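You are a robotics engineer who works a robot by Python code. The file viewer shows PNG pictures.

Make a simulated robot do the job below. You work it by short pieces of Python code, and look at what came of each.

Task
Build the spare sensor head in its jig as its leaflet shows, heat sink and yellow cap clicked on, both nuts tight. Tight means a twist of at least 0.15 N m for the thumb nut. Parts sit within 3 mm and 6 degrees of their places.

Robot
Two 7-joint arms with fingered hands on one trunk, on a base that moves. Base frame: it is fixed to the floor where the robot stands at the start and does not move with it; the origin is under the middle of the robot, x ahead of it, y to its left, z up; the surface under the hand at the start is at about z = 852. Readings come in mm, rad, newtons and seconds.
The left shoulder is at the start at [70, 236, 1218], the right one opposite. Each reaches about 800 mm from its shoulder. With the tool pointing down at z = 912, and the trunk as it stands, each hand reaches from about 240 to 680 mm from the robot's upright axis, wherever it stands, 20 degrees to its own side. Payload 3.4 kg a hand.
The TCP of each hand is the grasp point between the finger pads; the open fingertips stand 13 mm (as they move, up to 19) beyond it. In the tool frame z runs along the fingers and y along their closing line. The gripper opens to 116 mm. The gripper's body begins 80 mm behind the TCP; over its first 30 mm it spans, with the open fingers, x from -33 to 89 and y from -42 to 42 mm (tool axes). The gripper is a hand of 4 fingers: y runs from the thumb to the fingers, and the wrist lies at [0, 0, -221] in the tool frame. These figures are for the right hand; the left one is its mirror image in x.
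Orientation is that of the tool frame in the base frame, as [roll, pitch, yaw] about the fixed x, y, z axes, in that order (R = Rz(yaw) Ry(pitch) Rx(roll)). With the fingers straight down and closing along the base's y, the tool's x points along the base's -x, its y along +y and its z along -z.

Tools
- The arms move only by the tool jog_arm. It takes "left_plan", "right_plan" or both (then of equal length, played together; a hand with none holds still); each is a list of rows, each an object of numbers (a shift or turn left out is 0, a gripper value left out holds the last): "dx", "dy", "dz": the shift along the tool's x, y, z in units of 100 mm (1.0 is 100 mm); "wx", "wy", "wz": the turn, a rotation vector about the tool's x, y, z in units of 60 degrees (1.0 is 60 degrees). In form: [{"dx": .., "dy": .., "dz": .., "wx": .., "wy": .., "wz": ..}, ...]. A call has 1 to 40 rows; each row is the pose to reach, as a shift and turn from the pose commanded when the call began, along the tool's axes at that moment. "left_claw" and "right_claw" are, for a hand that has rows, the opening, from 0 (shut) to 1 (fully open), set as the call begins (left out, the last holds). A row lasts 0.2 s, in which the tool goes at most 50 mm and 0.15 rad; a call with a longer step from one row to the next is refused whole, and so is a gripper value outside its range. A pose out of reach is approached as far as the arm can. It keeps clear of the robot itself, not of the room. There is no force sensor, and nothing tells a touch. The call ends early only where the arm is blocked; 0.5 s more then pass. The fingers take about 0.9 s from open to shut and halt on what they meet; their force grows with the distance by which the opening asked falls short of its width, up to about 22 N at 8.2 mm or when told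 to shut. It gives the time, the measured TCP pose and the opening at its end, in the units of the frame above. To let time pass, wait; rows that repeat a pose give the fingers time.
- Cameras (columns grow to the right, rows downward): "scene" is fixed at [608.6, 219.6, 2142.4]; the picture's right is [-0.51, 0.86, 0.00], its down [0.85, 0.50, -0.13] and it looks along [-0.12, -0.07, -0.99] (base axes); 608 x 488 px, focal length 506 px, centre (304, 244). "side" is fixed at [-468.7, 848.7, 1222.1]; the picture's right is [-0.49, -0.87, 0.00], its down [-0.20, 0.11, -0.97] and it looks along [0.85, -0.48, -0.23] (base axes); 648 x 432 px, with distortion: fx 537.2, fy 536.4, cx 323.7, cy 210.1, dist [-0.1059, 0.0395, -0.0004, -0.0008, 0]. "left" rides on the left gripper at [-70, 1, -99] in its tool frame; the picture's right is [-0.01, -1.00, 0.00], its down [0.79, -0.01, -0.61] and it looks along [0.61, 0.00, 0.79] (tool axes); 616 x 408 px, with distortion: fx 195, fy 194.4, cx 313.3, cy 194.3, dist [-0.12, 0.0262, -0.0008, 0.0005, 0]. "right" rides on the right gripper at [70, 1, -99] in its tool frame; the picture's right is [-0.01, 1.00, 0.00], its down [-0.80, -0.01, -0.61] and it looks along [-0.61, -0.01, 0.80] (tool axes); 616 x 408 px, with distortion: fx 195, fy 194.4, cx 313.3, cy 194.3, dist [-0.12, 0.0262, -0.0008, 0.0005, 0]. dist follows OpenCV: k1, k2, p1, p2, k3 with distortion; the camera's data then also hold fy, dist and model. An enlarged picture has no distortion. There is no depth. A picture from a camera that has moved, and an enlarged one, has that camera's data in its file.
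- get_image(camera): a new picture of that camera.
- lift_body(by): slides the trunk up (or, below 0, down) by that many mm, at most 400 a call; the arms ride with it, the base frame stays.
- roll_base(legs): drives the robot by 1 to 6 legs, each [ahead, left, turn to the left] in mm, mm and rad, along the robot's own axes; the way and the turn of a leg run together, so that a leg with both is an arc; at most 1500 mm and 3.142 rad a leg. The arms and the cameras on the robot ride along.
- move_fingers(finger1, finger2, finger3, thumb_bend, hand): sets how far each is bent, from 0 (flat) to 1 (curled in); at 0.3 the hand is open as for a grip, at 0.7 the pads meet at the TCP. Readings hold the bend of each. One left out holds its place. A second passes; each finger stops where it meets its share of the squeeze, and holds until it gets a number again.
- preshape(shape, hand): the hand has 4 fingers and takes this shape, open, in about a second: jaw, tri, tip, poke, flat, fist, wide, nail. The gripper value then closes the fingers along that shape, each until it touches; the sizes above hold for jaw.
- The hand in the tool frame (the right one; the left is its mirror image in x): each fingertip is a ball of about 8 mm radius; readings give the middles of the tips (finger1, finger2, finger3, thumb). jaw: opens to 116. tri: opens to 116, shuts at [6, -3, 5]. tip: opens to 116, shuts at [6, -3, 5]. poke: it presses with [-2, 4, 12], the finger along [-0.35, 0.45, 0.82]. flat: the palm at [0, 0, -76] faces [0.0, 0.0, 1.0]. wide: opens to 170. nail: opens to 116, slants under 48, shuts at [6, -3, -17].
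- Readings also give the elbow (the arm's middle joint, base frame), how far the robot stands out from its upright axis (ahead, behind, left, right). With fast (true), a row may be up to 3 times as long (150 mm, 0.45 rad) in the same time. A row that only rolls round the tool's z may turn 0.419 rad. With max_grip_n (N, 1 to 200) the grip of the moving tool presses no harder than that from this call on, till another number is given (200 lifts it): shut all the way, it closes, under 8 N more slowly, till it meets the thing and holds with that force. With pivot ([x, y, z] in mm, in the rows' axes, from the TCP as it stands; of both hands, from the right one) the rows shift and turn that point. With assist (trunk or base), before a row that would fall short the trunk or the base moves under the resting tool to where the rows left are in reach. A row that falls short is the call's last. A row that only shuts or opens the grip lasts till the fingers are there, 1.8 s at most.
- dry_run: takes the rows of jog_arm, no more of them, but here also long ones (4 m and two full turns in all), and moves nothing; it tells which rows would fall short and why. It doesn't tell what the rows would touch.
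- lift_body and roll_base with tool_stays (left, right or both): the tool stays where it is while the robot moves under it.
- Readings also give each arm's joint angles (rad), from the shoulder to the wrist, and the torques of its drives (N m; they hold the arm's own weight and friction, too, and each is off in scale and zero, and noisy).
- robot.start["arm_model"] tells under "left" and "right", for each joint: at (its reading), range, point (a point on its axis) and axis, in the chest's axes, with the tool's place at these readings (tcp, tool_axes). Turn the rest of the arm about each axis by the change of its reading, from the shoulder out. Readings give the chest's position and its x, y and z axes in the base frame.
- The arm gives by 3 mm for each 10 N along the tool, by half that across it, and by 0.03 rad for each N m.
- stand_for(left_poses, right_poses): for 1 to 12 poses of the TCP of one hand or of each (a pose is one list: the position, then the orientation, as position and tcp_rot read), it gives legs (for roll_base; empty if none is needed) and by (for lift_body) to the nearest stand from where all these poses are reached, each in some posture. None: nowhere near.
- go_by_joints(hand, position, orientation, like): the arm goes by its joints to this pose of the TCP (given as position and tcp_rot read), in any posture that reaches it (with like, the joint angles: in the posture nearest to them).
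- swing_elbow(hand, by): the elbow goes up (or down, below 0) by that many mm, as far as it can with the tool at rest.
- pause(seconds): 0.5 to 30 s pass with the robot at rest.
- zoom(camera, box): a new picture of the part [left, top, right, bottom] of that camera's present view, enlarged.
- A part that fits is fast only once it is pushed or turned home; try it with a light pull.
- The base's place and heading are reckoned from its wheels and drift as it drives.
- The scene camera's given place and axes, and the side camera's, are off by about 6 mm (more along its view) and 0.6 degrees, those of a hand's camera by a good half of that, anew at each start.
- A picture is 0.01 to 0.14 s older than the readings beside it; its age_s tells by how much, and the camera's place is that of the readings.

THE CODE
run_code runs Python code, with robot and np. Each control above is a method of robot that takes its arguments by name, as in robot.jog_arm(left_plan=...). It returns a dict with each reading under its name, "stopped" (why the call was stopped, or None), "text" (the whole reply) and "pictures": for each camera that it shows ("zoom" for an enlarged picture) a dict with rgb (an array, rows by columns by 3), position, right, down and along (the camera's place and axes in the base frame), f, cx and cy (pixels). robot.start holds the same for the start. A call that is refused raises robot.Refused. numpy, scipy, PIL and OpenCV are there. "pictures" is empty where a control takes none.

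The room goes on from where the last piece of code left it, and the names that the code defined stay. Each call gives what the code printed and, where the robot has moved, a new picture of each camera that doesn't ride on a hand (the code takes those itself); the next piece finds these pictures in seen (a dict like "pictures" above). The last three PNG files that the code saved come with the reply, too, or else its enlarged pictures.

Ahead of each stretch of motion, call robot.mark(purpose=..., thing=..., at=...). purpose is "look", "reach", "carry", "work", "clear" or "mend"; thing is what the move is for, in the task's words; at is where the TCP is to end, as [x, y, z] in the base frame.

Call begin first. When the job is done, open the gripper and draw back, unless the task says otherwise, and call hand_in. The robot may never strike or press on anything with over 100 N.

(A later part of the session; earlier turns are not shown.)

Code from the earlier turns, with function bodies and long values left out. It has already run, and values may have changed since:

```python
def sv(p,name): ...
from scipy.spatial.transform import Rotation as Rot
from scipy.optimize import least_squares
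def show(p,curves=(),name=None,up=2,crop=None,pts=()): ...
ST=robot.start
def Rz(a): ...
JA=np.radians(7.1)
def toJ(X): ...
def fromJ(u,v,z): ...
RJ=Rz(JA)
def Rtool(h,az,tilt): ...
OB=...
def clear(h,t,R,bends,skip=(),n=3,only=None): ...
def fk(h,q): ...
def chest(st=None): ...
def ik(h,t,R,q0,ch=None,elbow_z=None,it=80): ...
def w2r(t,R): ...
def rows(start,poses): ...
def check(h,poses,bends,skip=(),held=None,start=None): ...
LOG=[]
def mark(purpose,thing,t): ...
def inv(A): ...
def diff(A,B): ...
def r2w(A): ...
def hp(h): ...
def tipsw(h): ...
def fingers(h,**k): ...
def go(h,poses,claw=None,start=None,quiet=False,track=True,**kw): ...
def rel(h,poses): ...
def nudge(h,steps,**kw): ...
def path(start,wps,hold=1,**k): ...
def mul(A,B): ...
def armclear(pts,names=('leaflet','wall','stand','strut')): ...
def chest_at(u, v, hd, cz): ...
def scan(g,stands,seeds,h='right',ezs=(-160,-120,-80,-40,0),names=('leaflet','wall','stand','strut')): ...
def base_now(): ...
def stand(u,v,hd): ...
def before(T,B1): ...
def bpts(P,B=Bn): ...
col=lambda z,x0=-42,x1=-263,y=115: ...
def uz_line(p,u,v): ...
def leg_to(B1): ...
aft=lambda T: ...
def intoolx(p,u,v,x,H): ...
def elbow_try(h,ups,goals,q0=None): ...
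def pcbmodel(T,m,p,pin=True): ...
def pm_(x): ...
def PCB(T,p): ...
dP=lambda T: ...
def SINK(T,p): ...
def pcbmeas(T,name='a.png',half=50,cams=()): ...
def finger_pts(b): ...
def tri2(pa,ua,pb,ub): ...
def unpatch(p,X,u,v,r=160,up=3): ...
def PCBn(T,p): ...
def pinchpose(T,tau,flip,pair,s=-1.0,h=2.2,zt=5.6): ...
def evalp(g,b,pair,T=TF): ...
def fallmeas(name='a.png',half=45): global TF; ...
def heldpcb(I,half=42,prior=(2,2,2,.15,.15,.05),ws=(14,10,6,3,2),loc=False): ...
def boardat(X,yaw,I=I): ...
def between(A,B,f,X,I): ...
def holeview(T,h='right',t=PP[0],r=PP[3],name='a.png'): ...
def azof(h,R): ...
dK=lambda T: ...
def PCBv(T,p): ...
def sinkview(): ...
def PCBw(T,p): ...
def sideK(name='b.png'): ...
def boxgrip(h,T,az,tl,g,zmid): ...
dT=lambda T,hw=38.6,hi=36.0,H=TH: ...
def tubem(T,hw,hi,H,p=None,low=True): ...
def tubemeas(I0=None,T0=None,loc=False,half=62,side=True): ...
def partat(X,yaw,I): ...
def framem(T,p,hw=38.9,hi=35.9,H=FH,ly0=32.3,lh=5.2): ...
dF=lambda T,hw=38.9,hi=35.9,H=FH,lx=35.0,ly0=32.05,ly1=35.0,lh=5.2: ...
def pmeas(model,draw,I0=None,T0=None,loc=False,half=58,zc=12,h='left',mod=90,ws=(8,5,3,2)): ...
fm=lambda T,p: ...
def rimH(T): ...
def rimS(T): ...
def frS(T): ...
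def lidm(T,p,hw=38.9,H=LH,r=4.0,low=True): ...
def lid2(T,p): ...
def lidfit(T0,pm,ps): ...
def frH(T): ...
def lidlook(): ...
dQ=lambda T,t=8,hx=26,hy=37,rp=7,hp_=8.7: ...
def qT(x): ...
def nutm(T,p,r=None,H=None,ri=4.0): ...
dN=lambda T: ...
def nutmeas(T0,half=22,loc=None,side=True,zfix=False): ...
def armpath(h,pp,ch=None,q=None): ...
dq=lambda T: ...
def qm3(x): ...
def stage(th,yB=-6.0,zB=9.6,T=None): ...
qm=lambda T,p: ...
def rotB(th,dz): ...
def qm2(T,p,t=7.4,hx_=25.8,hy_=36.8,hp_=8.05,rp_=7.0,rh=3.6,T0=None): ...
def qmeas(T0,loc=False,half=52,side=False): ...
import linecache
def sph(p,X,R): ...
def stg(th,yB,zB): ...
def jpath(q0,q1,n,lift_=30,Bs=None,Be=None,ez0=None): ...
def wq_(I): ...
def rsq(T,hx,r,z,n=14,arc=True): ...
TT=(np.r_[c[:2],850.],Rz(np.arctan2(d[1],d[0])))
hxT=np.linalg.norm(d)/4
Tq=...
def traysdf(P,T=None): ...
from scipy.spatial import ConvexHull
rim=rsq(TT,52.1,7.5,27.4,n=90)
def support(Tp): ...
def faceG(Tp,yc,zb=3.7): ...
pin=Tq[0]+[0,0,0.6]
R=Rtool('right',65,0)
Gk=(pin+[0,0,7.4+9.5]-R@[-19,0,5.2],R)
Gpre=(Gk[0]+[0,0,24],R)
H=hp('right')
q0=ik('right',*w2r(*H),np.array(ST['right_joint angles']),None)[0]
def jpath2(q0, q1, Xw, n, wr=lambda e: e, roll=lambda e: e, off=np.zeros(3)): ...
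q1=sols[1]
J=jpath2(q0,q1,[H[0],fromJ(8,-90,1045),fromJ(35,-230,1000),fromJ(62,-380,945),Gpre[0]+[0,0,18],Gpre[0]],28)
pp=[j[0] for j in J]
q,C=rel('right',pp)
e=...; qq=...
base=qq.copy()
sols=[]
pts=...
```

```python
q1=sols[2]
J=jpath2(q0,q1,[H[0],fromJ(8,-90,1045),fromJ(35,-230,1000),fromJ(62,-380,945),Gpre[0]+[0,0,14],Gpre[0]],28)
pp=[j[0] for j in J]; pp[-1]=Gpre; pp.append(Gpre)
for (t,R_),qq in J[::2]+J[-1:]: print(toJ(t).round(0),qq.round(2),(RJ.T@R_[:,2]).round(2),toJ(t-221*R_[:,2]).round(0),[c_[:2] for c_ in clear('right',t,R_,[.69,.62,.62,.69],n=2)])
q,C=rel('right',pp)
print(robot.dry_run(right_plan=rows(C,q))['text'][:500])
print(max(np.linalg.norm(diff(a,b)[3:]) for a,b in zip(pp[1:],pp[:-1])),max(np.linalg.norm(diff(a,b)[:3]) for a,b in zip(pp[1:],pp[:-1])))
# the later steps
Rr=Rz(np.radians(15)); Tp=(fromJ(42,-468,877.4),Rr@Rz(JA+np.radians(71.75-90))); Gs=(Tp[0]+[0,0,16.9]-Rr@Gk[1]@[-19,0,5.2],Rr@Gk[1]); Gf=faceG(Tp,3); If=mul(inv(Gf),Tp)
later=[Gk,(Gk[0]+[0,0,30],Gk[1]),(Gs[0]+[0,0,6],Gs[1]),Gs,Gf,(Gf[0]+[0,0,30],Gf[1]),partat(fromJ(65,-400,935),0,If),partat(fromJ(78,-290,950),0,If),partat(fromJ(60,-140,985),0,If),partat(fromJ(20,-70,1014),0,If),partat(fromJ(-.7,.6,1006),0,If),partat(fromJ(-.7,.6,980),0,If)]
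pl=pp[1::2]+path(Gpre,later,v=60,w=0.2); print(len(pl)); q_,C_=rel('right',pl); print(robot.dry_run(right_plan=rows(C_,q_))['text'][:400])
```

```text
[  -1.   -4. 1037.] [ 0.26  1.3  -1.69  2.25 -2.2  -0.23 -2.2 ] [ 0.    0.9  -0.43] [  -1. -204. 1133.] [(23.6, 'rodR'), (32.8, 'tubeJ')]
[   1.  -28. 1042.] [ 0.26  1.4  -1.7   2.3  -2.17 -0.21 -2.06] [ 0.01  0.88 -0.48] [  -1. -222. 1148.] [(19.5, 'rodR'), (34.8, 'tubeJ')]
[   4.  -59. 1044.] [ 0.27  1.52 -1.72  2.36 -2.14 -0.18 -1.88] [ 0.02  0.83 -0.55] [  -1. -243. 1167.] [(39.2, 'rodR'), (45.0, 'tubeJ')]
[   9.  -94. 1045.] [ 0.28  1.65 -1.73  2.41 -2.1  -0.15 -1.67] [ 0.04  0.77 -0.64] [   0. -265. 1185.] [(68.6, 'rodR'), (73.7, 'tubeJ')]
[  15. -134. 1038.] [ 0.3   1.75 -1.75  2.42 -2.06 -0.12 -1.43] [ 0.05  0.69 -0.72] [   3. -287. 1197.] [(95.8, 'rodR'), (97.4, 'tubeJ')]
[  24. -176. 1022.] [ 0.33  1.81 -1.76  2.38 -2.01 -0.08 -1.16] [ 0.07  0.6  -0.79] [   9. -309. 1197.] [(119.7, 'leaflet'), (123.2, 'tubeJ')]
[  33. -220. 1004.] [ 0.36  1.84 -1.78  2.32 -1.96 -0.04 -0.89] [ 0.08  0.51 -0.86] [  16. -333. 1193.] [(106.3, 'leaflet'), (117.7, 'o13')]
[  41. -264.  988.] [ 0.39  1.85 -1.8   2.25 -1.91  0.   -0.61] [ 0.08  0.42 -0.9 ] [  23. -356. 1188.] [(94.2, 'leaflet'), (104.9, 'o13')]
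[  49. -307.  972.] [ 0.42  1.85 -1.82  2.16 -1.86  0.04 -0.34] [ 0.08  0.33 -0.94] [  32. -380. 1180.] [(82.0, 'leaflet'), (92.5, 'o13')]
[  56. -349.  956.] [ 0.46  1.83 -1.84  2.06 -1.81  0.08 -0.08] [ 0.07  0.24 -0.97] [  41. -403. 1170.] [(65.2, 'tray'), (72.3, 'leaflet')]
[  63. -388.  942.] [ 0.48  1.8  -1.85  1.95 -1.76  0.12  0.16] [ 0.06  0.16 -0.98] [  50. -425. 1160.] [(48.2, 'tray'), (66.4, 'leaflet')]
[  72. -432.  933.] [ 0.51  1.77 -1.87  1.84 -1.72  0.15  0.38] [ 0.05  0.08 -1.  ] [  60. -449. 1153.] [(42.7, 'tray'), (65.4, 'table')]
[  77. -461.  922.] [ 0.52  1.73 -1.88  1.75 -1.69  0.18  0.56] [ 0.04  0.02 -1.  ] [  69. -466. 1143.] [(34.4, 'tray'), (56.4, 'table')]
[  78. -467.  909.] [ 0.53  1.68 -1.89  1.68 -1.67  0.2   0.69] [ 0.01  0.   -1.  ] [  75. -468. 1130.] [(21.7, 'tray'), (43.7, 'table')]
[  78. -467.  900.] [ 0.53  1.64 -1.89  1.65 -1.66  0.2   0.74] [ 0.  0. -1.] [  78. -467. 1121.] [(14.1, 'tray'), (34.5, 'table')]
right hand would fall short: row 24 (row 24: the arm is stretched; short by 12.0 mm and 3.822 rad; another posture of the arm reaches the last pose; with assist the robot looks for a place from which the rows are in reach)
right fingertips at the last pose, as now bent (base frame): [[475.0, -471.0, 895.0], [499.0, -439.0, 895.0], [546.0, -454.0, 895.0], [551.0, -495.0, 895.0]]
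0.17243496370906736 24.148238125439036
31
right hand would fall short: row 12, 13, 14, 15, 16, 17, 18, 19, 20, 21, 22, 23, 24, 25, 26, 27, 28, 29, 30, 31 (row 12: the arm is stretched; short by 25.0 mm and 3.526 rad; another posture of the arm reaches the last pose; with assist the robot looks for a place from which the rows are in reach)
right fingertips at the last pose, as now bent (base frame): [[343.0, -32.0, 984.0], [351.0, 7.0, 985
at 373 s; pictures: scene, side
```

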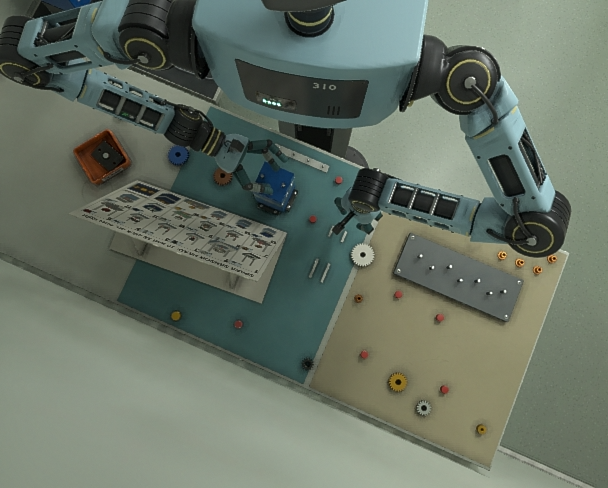

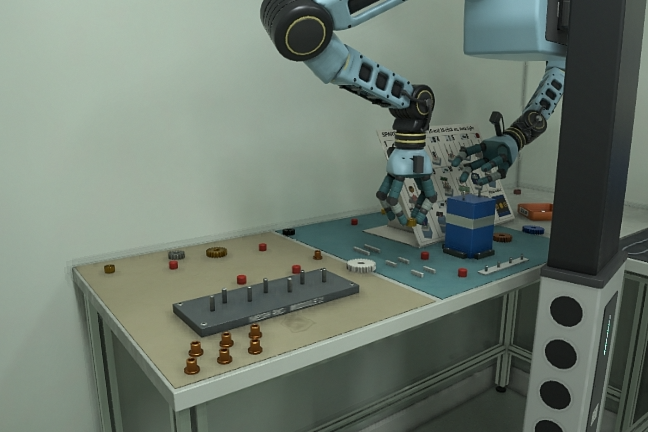

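```python
def rows(start,poses):
    t0,R0=start; out=[]; wp=np.zeros(3)
    for t,R in poses:
        d=R0.T@(t-t0)/100; w=Rot.from_matrix(R0.T@R).as_rotvec(); a=np.linalg.norm(w)
        if a>1e-6:
            w2=w*(1-2*np.pi/a)
            if np.linalg.norm(w2-wp)<np.linalg.norm(w-wp): w=w2
        wp=w
        out.append(dict(zip(('dx','dy','dz','wx','wy','wz'),[round(float(a),5) for a in np.r_[d,w/(np.pi/3)]])))
    return out
J=jpath2(q0,q1,[H[0],fromJ(8,-90,1045),fromJ(35,-230,1000),fromJ(62,-380,945),Gpre[0]+[0,0,14],Gpre[0]],34)
pp=[j[0] for j in J]; pp[-1]=Gpre; pp.append(Gpre)
q,C=rel('right',pp); rr=rows(C,q); W=np.array([[r['wx'],r['wy'],r['wz']] for r in rr])*np.pi/3
print(np.linalg.norm(np.diff(W,axis=0),axis=1).max(),max(np.linalg.norm(diff(a,b)[3:]) for a,b in zip(pp[1:],pp[:-1])))
print(robot.dry_run(right_plan=rr)['text'][:300])
pl=pp[1::2]+path(Gpre,later,v=60,w=0.2); print(len(pl)); q_,C_=rel('right',pl); print(robot.dry_run(right_plan=rows(C_,q_))['text'][:400])
print(check('right',pp,[.69,.62,.62,.69],start=H))
```

```text
0.14444961524196848 0.14211768090500024
every row is in reach
right fingertips at the last pose, as now bent (base frame): [[475.0, -471.0, 895.0], [499.0, -439.0, 895.0], [546.0, -454.0, 895.0], [551.0, -495.0, 895.0]]
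34
every row is in reach
right fingertips at the last pose, as now bent (base frame): [[343.0, -32.0, 985.0], [351.0, 7.0, 985.0], [400.0, 13.0, 985.0], [422.0, -22.0, 985.0]]
[(14.1, 'tray', 33, [19.0, 9.0, 5.0]), (18.7, 'rodR', 2, [-19.0, 20.0, 5.0]), (30.6, 'rodL', 0, [-19.0, 20.0, 5.0]), (32.2, 'tubeJ', 0, [-19.0, 20.0, 5.0]), (34.5, 'table', 33, [19.0, 9.0, 5.0]), (46.8, 'sink', 0, [-19.0, 20.0, 5.0])]
at 373 s; pictures: scene, side
```

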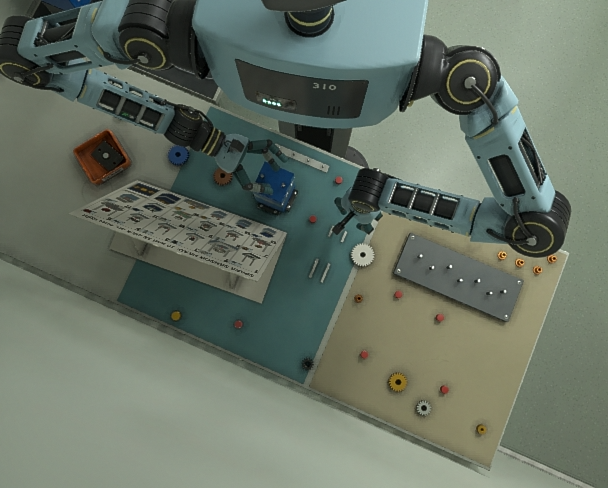

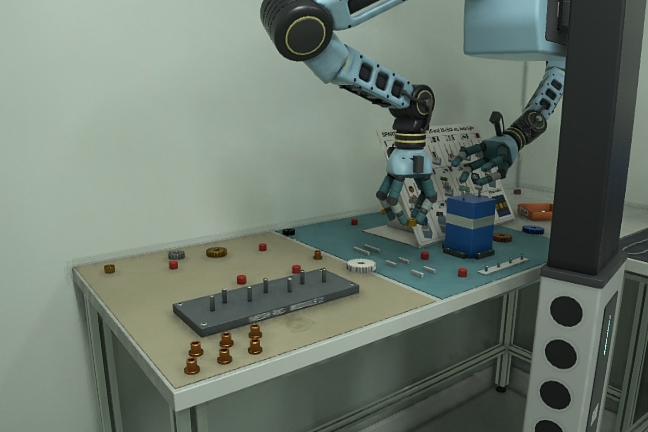

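```python
mark('mend','black top plate',Gk[0])
go('right',q,start=C)
fingers('right',finger1=0.68,thumb_bend=0.68,finger2=0.635,finger3=0.635)
T,IQ=qmeas((Tq[0]+[0,0,.5],Rz(JA+np.radians(71.75-90))),half=62)
pm=qmeas.P; im=show(pm,[rsq(TT,hxT,9,27.4),rsq(TT,hxT-3.5,6,27.4)]+[sph(pm,X,8) for X in tipsw('right')]).astype(float); sv(np.clip((im/255)**0.6*290,0,255).astype(np.uint8),'b.png')
```

```text
right 35 rows t=380.9 at [  79.1  -469.16  899.04] err [ 1.08 -0.98 -0.42] mm [ 0.27 -0.27  0.19] deg grip 65.4 elbow [  58. -442. 1424.] chest 1430.9 q [-1.04  1.74 -0.5   1.64 -0.84  0.03  0.1 ]
t 382.1 bend [0.66, 0.63, 0.63, 0.68] tips [[18.5, 13.5, 5.0], [-20.0, 17.9, 4.2], [-19.0, -17.9, 5.2], [18.2, -12.1, 4.8]] w 9.8
[(146, 200, 0.39)] [  88.6  -448.    854.32] tilt [ 0.58 -0.11] yaw -17.84 in tool [-23.1   -0.1   44.86] torq [1.99, 6.73, -0.4, 0.04, -0.14, 0.02, -0.03] 
 tips in plate [[-19.0, -39.8, 39.5], [-18.6, -1.1, 40.5], [16.8, -6.5, 39.8], [6.4, -42.7, 39.9]]
at 382 s; pictures: scene, side, a.png, b.png
```

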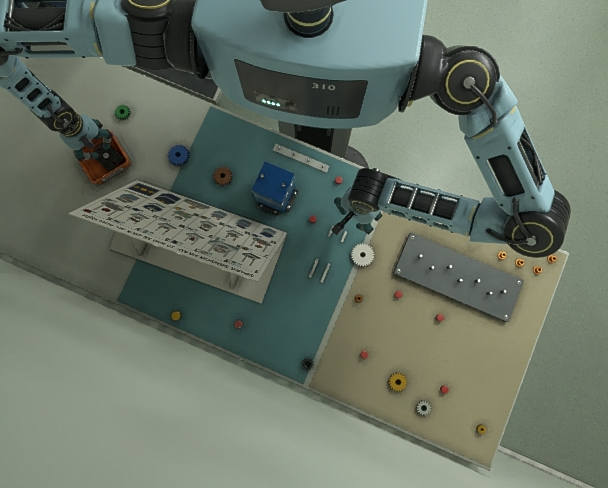

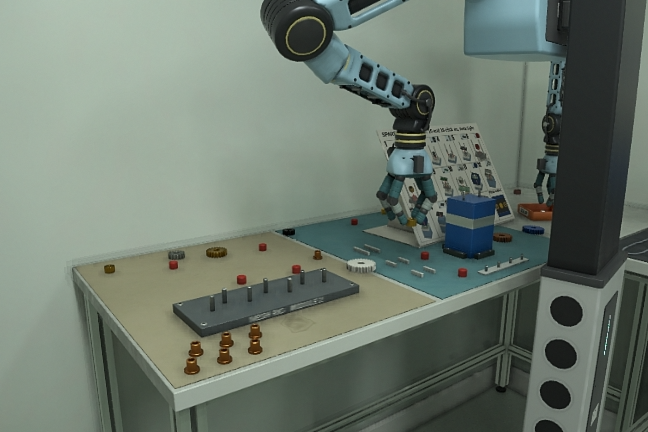

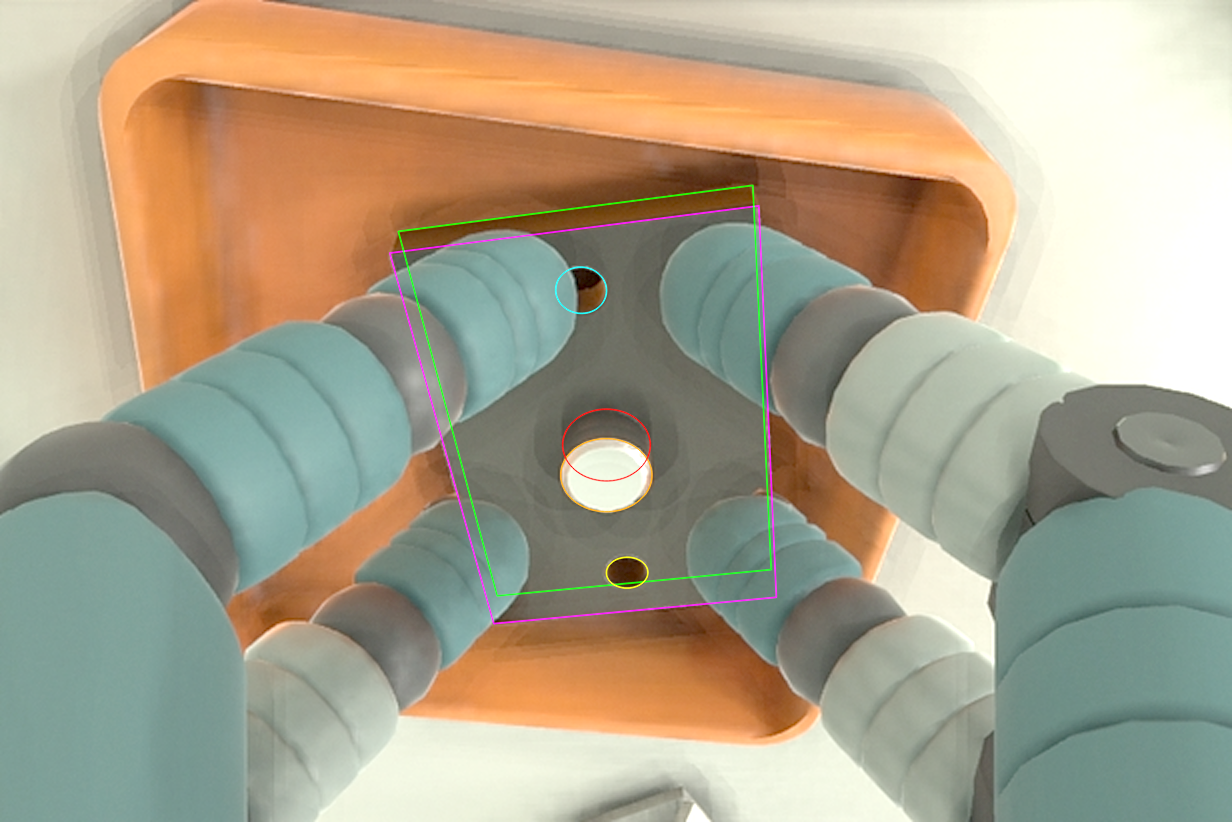

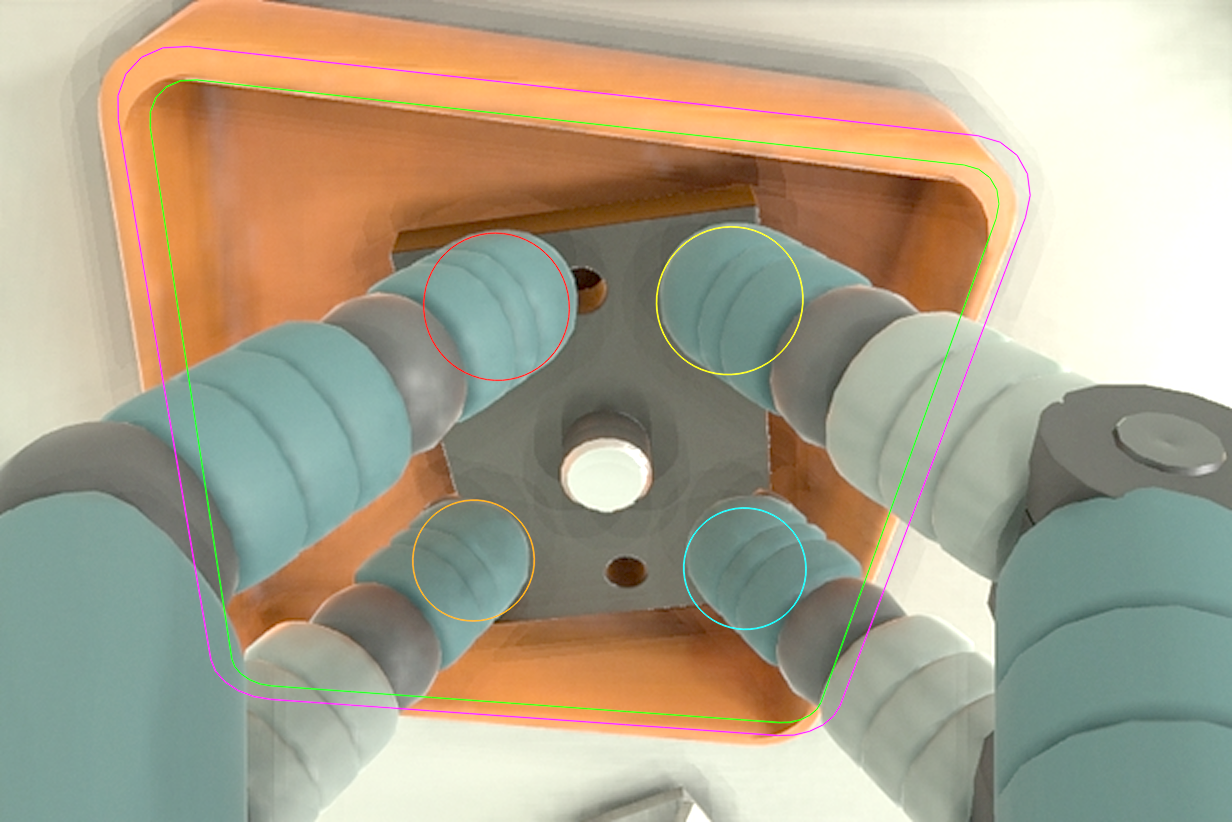

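```python
TT=(TT[0]+RJ@[2.2,1.6,.5],TT[1])
H=hp('right'); d=RJ.T@(H[1]@[IQ[0][0]+19,IQ[0][1],0]); dz=IQ[0][2]-21.6; print(d,dz)
print(clear('right',H[0]+RJ@[d[0],d[1],-dz-1.5],H[1],[.67,.635,.635,.68],skip=('table',),n=2))
qq=np.array(ST['right_joint angles']); p_,Rq,pts,ax=fk('right',qq); print(np.linalg.svd(np.r_[np.cross(ax,p_-pts).T/300,ax.T])[1])
tq0=np.array(ST['right_joint torques'])
nudge('right',[[d[0]*.6,d[1]*.6,-4],[d[0],d[1],-11],[d[0],d[1],-17],[d[0],d[1],-21],[d[0],d[1],-dz],[d[0],d[1],-dz]])
T,IQ=qmeas(T,half=45); print(np.array(ST['right_joint torques'])-tq0)
```

```text
[1.83 3.68 0.02] 23.260775619824493
[(4.1, 'tray', [19.0, 20.0, -6.0]), (58.5, 'o14', [19.0, 40.0, -35.0])]
[3.24 2.26 1.61 0.65 0.27 0.07]
right 6 rows t=383.5 at [  80.76 -465.11  875.95] err [ 0.27 -0.26  0.19] mm [0.2  0.05 0.05] deg grip 7.2 elbow [   9. -453. 1397.] chest 1430.4 q [-1.06  1.52 -0.29  1.56 -1.61  0.22  0.66]
[(132, 200, 0.43)] [  88.01 -447.79  853.  ] tilt [ 0.5  -0.44] yaw -18.04 in tool [-18.66   0.67  23.04] torq [1.14, 6.29, 1.34, -0.18, -0.1, 0.08, -0.07] 
 tips in plate [[-15.2, -36.1, 17.9], [-17.1, 3.4, 18.7], [18.4, -1.9, 18.0], [8.0, -38.1, 18.3]]
[-0.85 -0.44  1.74 -0.22  0.04  0.06 -0.04]
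at 384 s; pictures: scene, side, a.png
```

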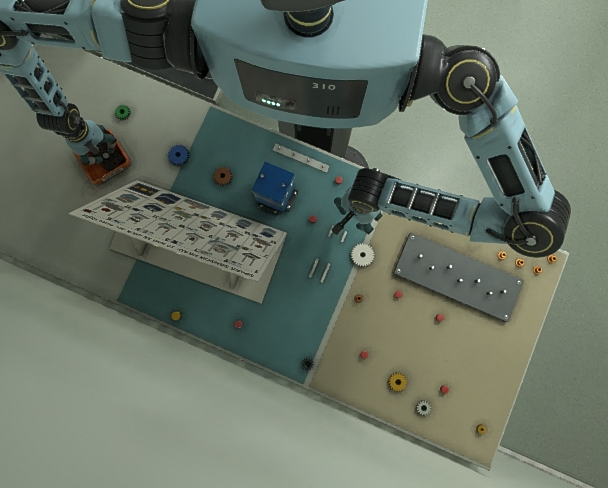

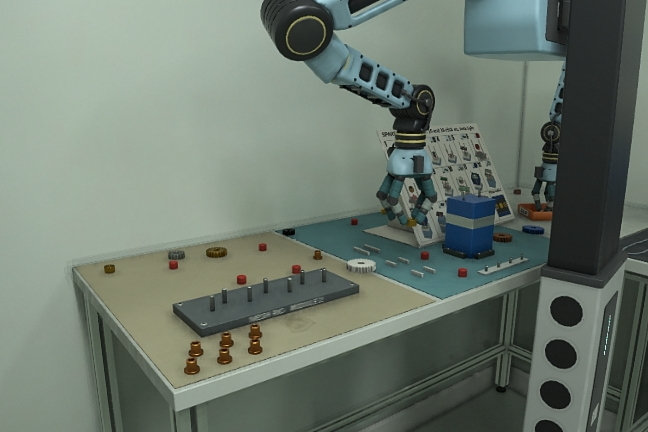

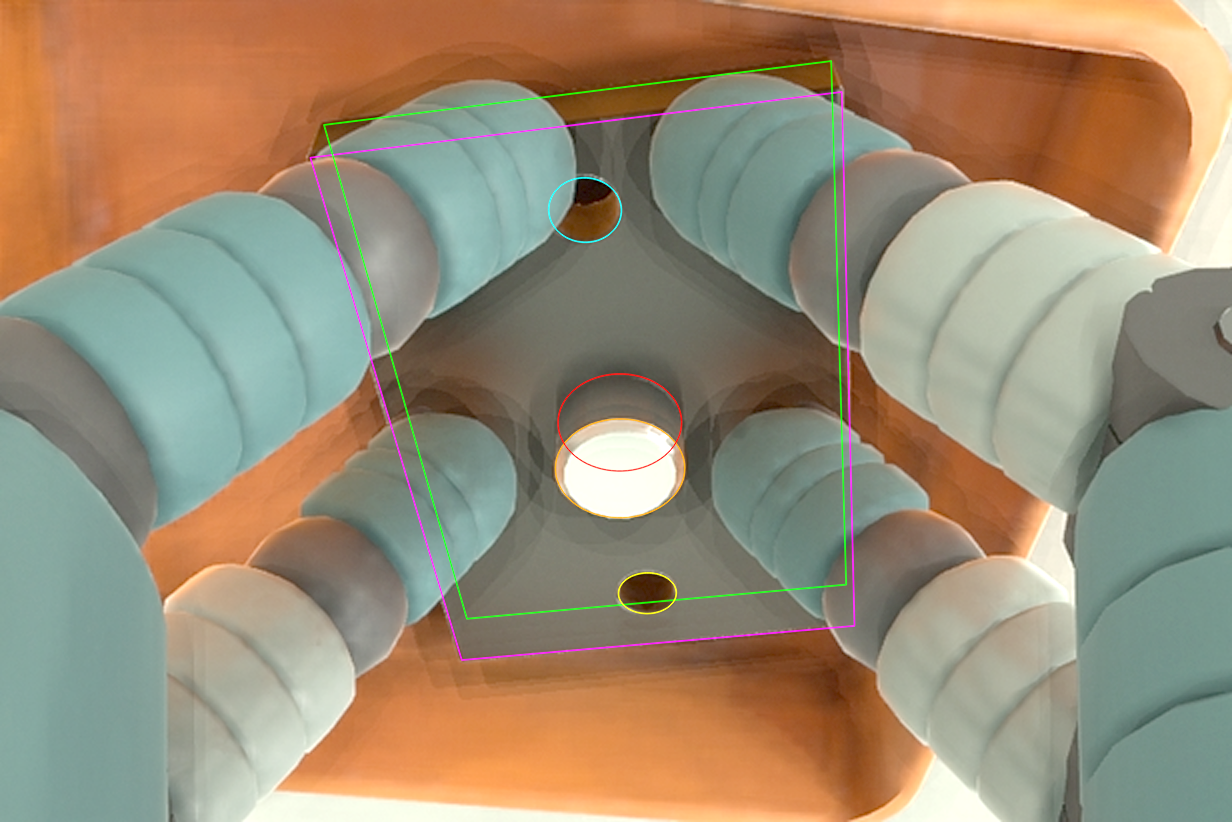

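```python
fingers('right',finger2=0.654,finger3=0.654)
H=hp('right'); d=RJ.T@(H[1]@[0.2,0.6,0]); tq0=np.array(ST['right_joint torques']); z0=IQ[0][2]
nudge('right',[[d[0],d[1],-.8],[d[0],d[1],-2.0],[d[0],d[1],-2.8],[d[0],d[1],-2.8]])
T,IQ=qmeas(T,half=45); print(np.array(ST['right_joint torques'])-tq0,'came down',z0-IQ[0][2],ST['right_bend'],ST['right_fingertips'])
```

```text
t 384.4 bend [0.68, 0.65, 0.65, 0.68] tips [[19.0, 11.2, 5.0], [-19.6, 15.1, 5.3], [-18.7, -16.4, 5.1], [18.2, -12.1, 4.8]] w 7.2
right 4 rows t=385.8 at [  79.87 -465.14  875.39] err [-0.09 -0.32  2.41] mm [-0.02 -0.02  0.19] deg grip 6.3 elbow [  11. -450. 1393.] chest 1430.6 q [-1.04  1.52 -0.32  1.56 -1.62  0.21  0.68]
[(129, 200, 0.42)] [  87.4  -448.74  854.58] tilt [ 0.41 -0.15] yaw -17.80 in tool [-18.02   0.03  20.83] torq [1.02, 5.3, 0.16, 0.29, -0.2, 0.08, 0.0] 
 tips in plate [[-15.7, -35.4, 15.7], [-14.8, 3.4, 15.5], [16.3, -1.4, 15.8], [6.1, -37.8, 16.0]]
[-0.24 -1.47 -1.23  0.26 -0.06  0.07  0.12] came down 2.2007678916932036 [0.68, 0.65, 0.65, 0.68] [[19.0, 11.2, 5.0], [-19.6, 15.1, 5.3], [-18.7, -16.4, 5.1], [18.7, -10.8, 4.8]]
at 386 s; pictures: scene, side, a.png
```

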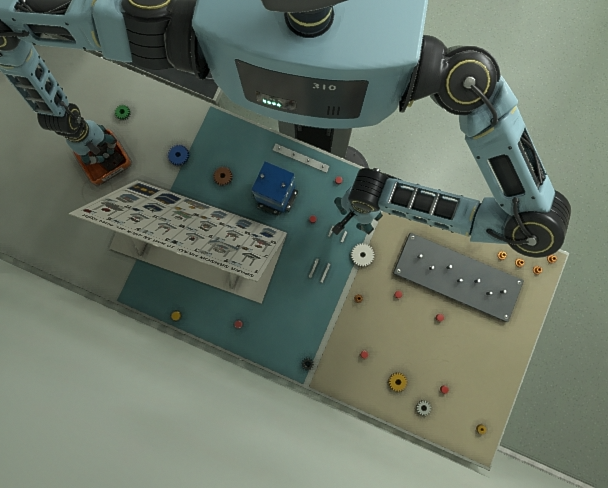

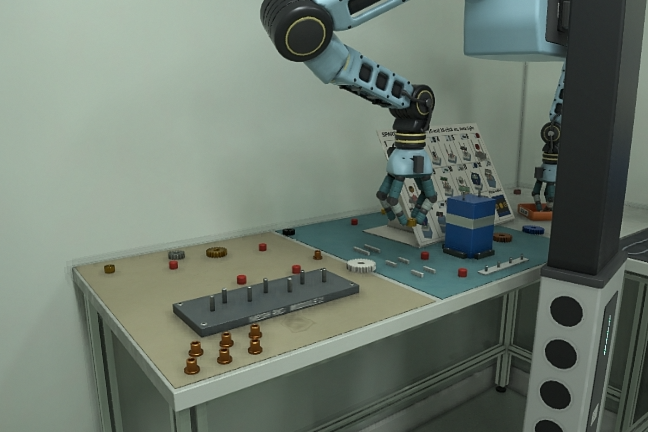

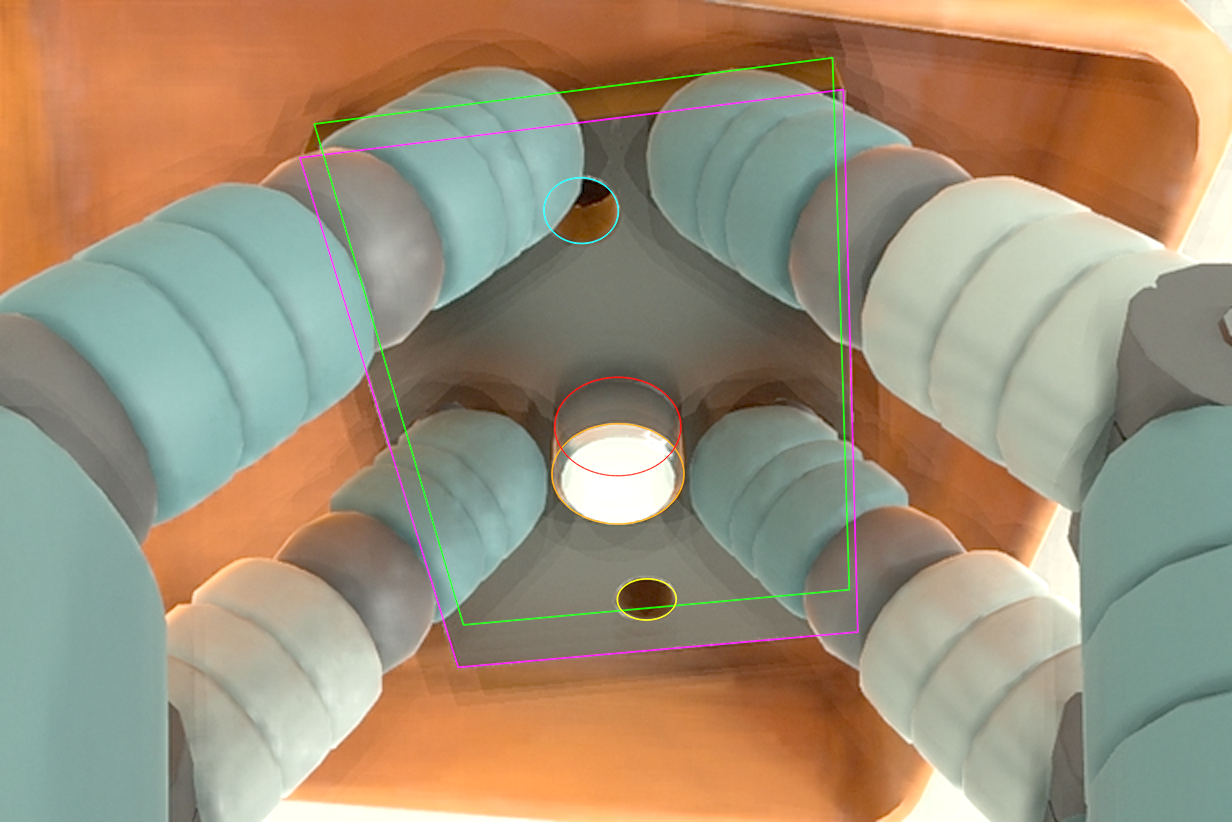

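```python
H=hp('right'); pB=H[0]+H[1]@[IQ[0][0],IQ[0][1],5]; D=RJ@[-43.8,-18.2,0]
def tr(z,f):
    Rr=Rz(np.radians(15*f)); return (pB+Rr@(H[0]-pB)+D*f+[0,0,z],Rr@H[1])
pp=[tr(z,f) for z,f in ((1.5,0),(5,0),(12,0),(20,0),(27,.02),(31.5,.12),(32.5,.36),(32.5,.65),(31,.9),(28,1),(25.2,1),(24,1),(24,1))]
q,C=rel('right',pp)
r=robot.dry_run(right_plan=rows(C,q))['text'].split('\n')[0]; print(r)
Tend=mul(pp[-1],IQ); print('support',support((np.r_[Tend[0][:2]-(RJ@[2.2,1.6,0])[:2],877.4],Tend[1])))
assert r.startswith('every')
fingers('right',finger2=0.674,finger3=0.674)
go('right',q,start=C)
print(ST['right_bend'],ST['right_fingertips'])
T,IQ=qmeas(mul(hp('right'),IQ),half=60,side=True)
```

```text
every row is in reach
support 14.522536604500544
t 386.8 bend [0.68, 0.67, 0.66, 0.67] tips [[19.0, 11.2, 5.0], [-18.9, 12.0, 6.1], [-19.3, -12.9, 5.5], [18.2, -10.5, 3.4]] w 7.9
right 13 rows t=390.0 at [  40.73 -484.7   896.62] err [ 0.06 -0.1  -1.28] mm [-0.28 -0.06 -0.06] deg grip 7.7 elbow [  23. -452. 1424.] chest 1435.8 q [-0.2   1.63 -1.33  1.61 -1.22  0.04  0.08]
[0.68, 0.67, 0.67, 0.67] [[19.0, 11.2, 5.0], [-18.6, 12.9, 5.6], [-18.7, -11.5, 5.1], [18.2, -10.5, 3.4]]
[(78, 200, 0.54)] [  41.33 -468.08  878.69] tilt [0.05 0.9 ] yaw -2.86 in tool [-16.53   2.29  17.87] torq [0.97, 11.89, 0.02, -0.26, -0.15, 0.0, -0.06] 
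 tips in plate [[-13.3, -34.3, 12.5], [-10.2, 3.2, 12.3], [14.0, 0.3, 12.7], [8.3, -36.2, 14.0]]
at 390 s; pictures: scene, side, a.png, b.png
```

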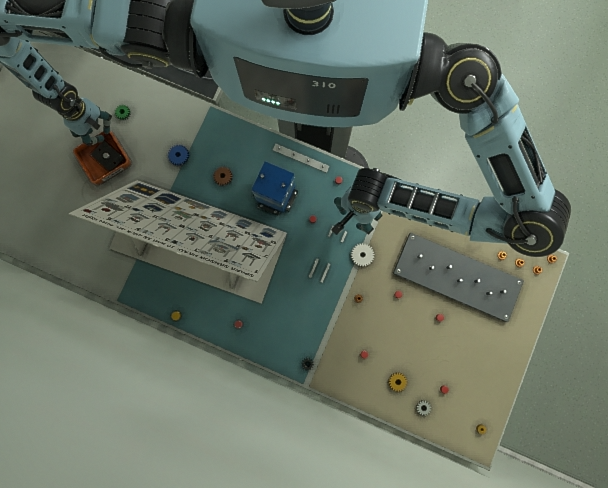

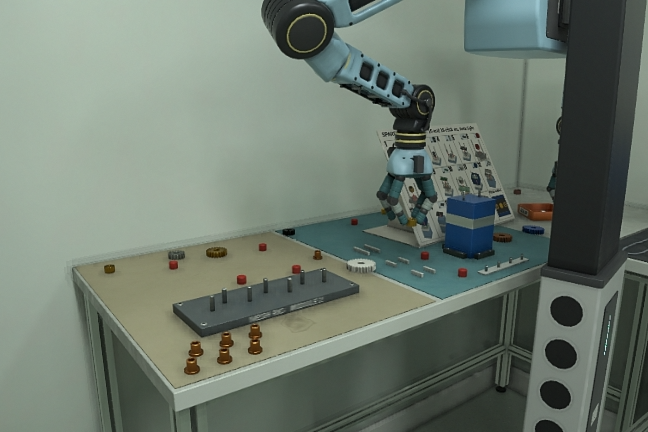

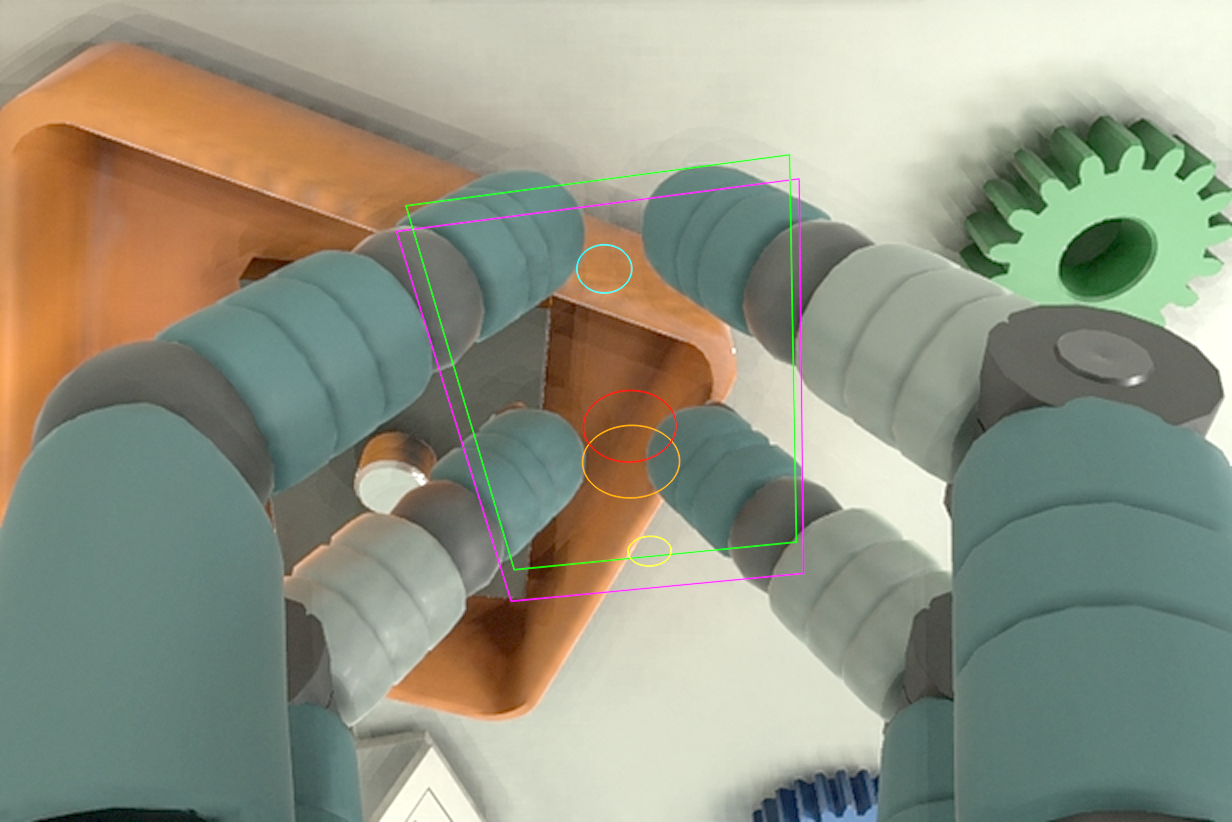

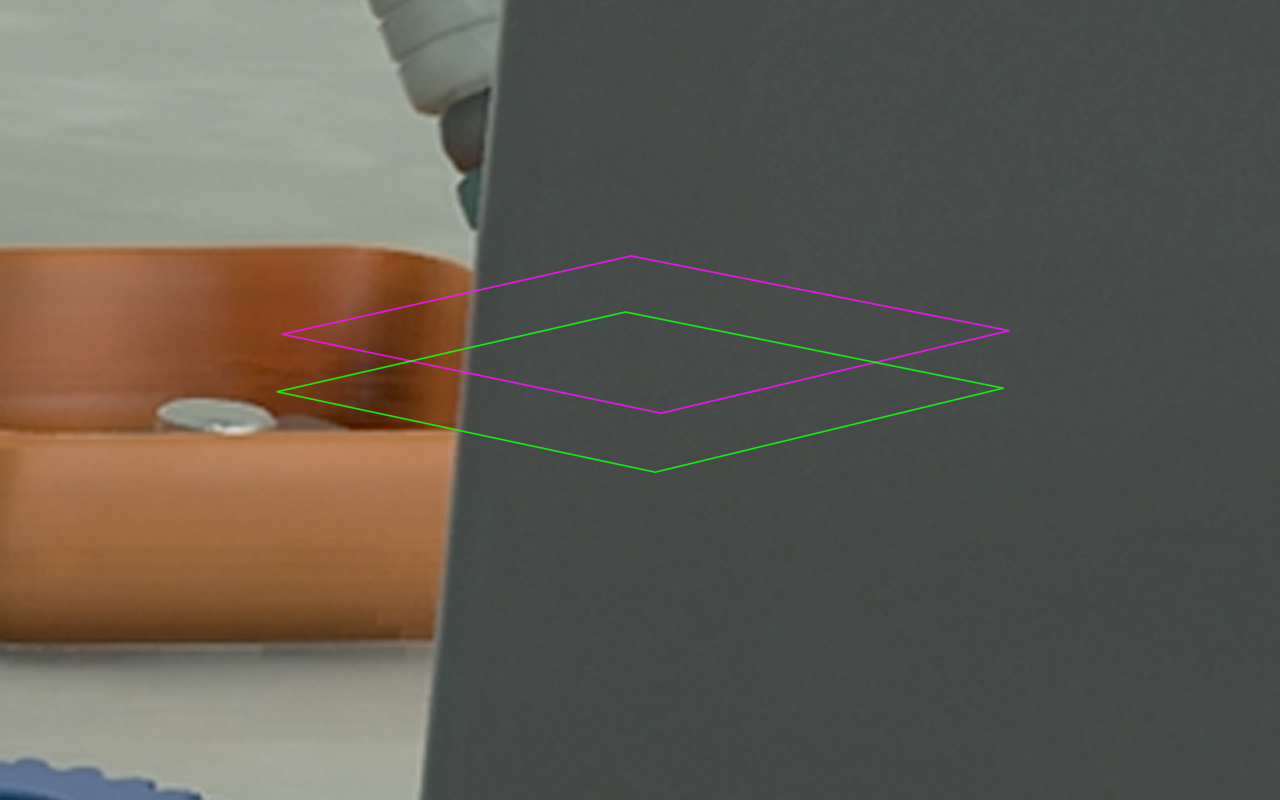

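```python
ks=sorted([k for k in linecache.cache if k.startswith('code')],key=lambda k:int(k[4:]))
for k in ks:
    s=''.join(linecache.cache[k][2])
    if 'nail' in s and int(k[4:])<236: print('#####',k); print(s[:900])
seen_=set()
for h,p_,s in LOG:
    if s['right_shape']=='nail':
        key=str(s['right_fingertips'])
        if key not in seen_: seen_.add(key); print(s['time_s'],toJ(p_[0]).round(1),s['right_bend'],s['right_fingertips'],s['right_grip_width'])
import os,glob
fs=sorted(glob.glob('**/*.png',recursive=True)); print(os.getcwd(),len(fs),fs[:5],fs[-5:])
```

```text
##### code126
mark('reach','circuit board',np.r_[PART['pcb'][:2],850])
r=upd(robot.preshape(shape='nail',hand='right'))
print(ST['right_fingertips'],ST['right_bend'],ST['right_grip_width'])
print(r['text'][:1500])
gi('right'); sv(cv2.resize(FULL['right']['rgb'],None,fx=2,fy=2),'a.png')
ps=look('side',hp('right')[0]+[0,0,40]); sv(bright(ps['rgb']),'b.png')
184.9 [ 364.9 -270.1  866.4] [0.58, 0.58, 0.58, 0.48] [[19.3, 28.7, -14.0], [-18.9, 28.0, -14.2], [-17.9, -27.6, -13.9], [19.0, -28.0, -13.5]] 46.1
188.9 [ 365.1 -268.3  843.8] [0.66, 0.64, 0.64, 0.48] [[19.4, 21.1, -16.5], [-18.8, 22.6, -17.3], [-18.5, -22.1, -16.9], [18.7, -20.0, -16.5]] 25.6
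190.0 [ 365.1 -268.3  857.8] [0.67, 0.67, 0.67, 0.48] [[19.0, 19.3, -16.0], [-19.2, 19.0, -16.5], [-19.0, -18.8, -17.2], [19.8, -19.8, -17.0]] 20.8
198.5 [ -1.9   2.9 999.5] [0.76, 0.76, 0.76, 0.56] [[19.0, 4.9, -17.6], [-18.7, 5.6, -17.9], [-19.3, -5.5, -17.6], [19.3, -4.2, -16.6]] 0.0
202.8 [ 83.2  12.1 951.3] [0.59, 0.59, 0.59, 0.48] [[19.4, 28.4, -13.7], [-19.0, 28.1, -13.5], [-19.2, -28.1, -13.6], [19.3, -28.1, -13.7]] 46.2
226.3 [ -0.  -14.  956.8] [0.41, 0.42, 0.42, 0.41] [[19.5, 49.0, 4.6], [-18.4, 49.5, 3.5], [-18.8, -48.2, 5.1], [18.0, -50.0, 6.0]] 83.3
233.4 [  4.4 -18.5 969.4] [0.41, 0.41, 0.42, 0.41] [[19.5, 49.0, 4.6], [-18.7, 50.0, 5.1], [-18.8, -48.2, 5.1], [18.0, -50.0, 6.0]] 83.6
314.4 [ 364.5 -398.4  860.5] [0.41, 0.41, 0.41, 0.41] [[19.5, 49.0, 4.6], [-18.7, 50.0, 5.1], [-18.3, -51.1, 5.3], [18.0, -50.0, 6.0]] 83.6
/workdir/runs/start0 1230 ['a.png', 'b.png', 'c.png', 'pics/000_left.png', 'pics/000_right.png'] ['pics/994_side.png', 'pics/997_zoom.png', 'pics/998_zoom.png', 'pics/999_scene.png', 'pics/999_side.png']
at 390 s; pictures: none, as the robot has not moved
```

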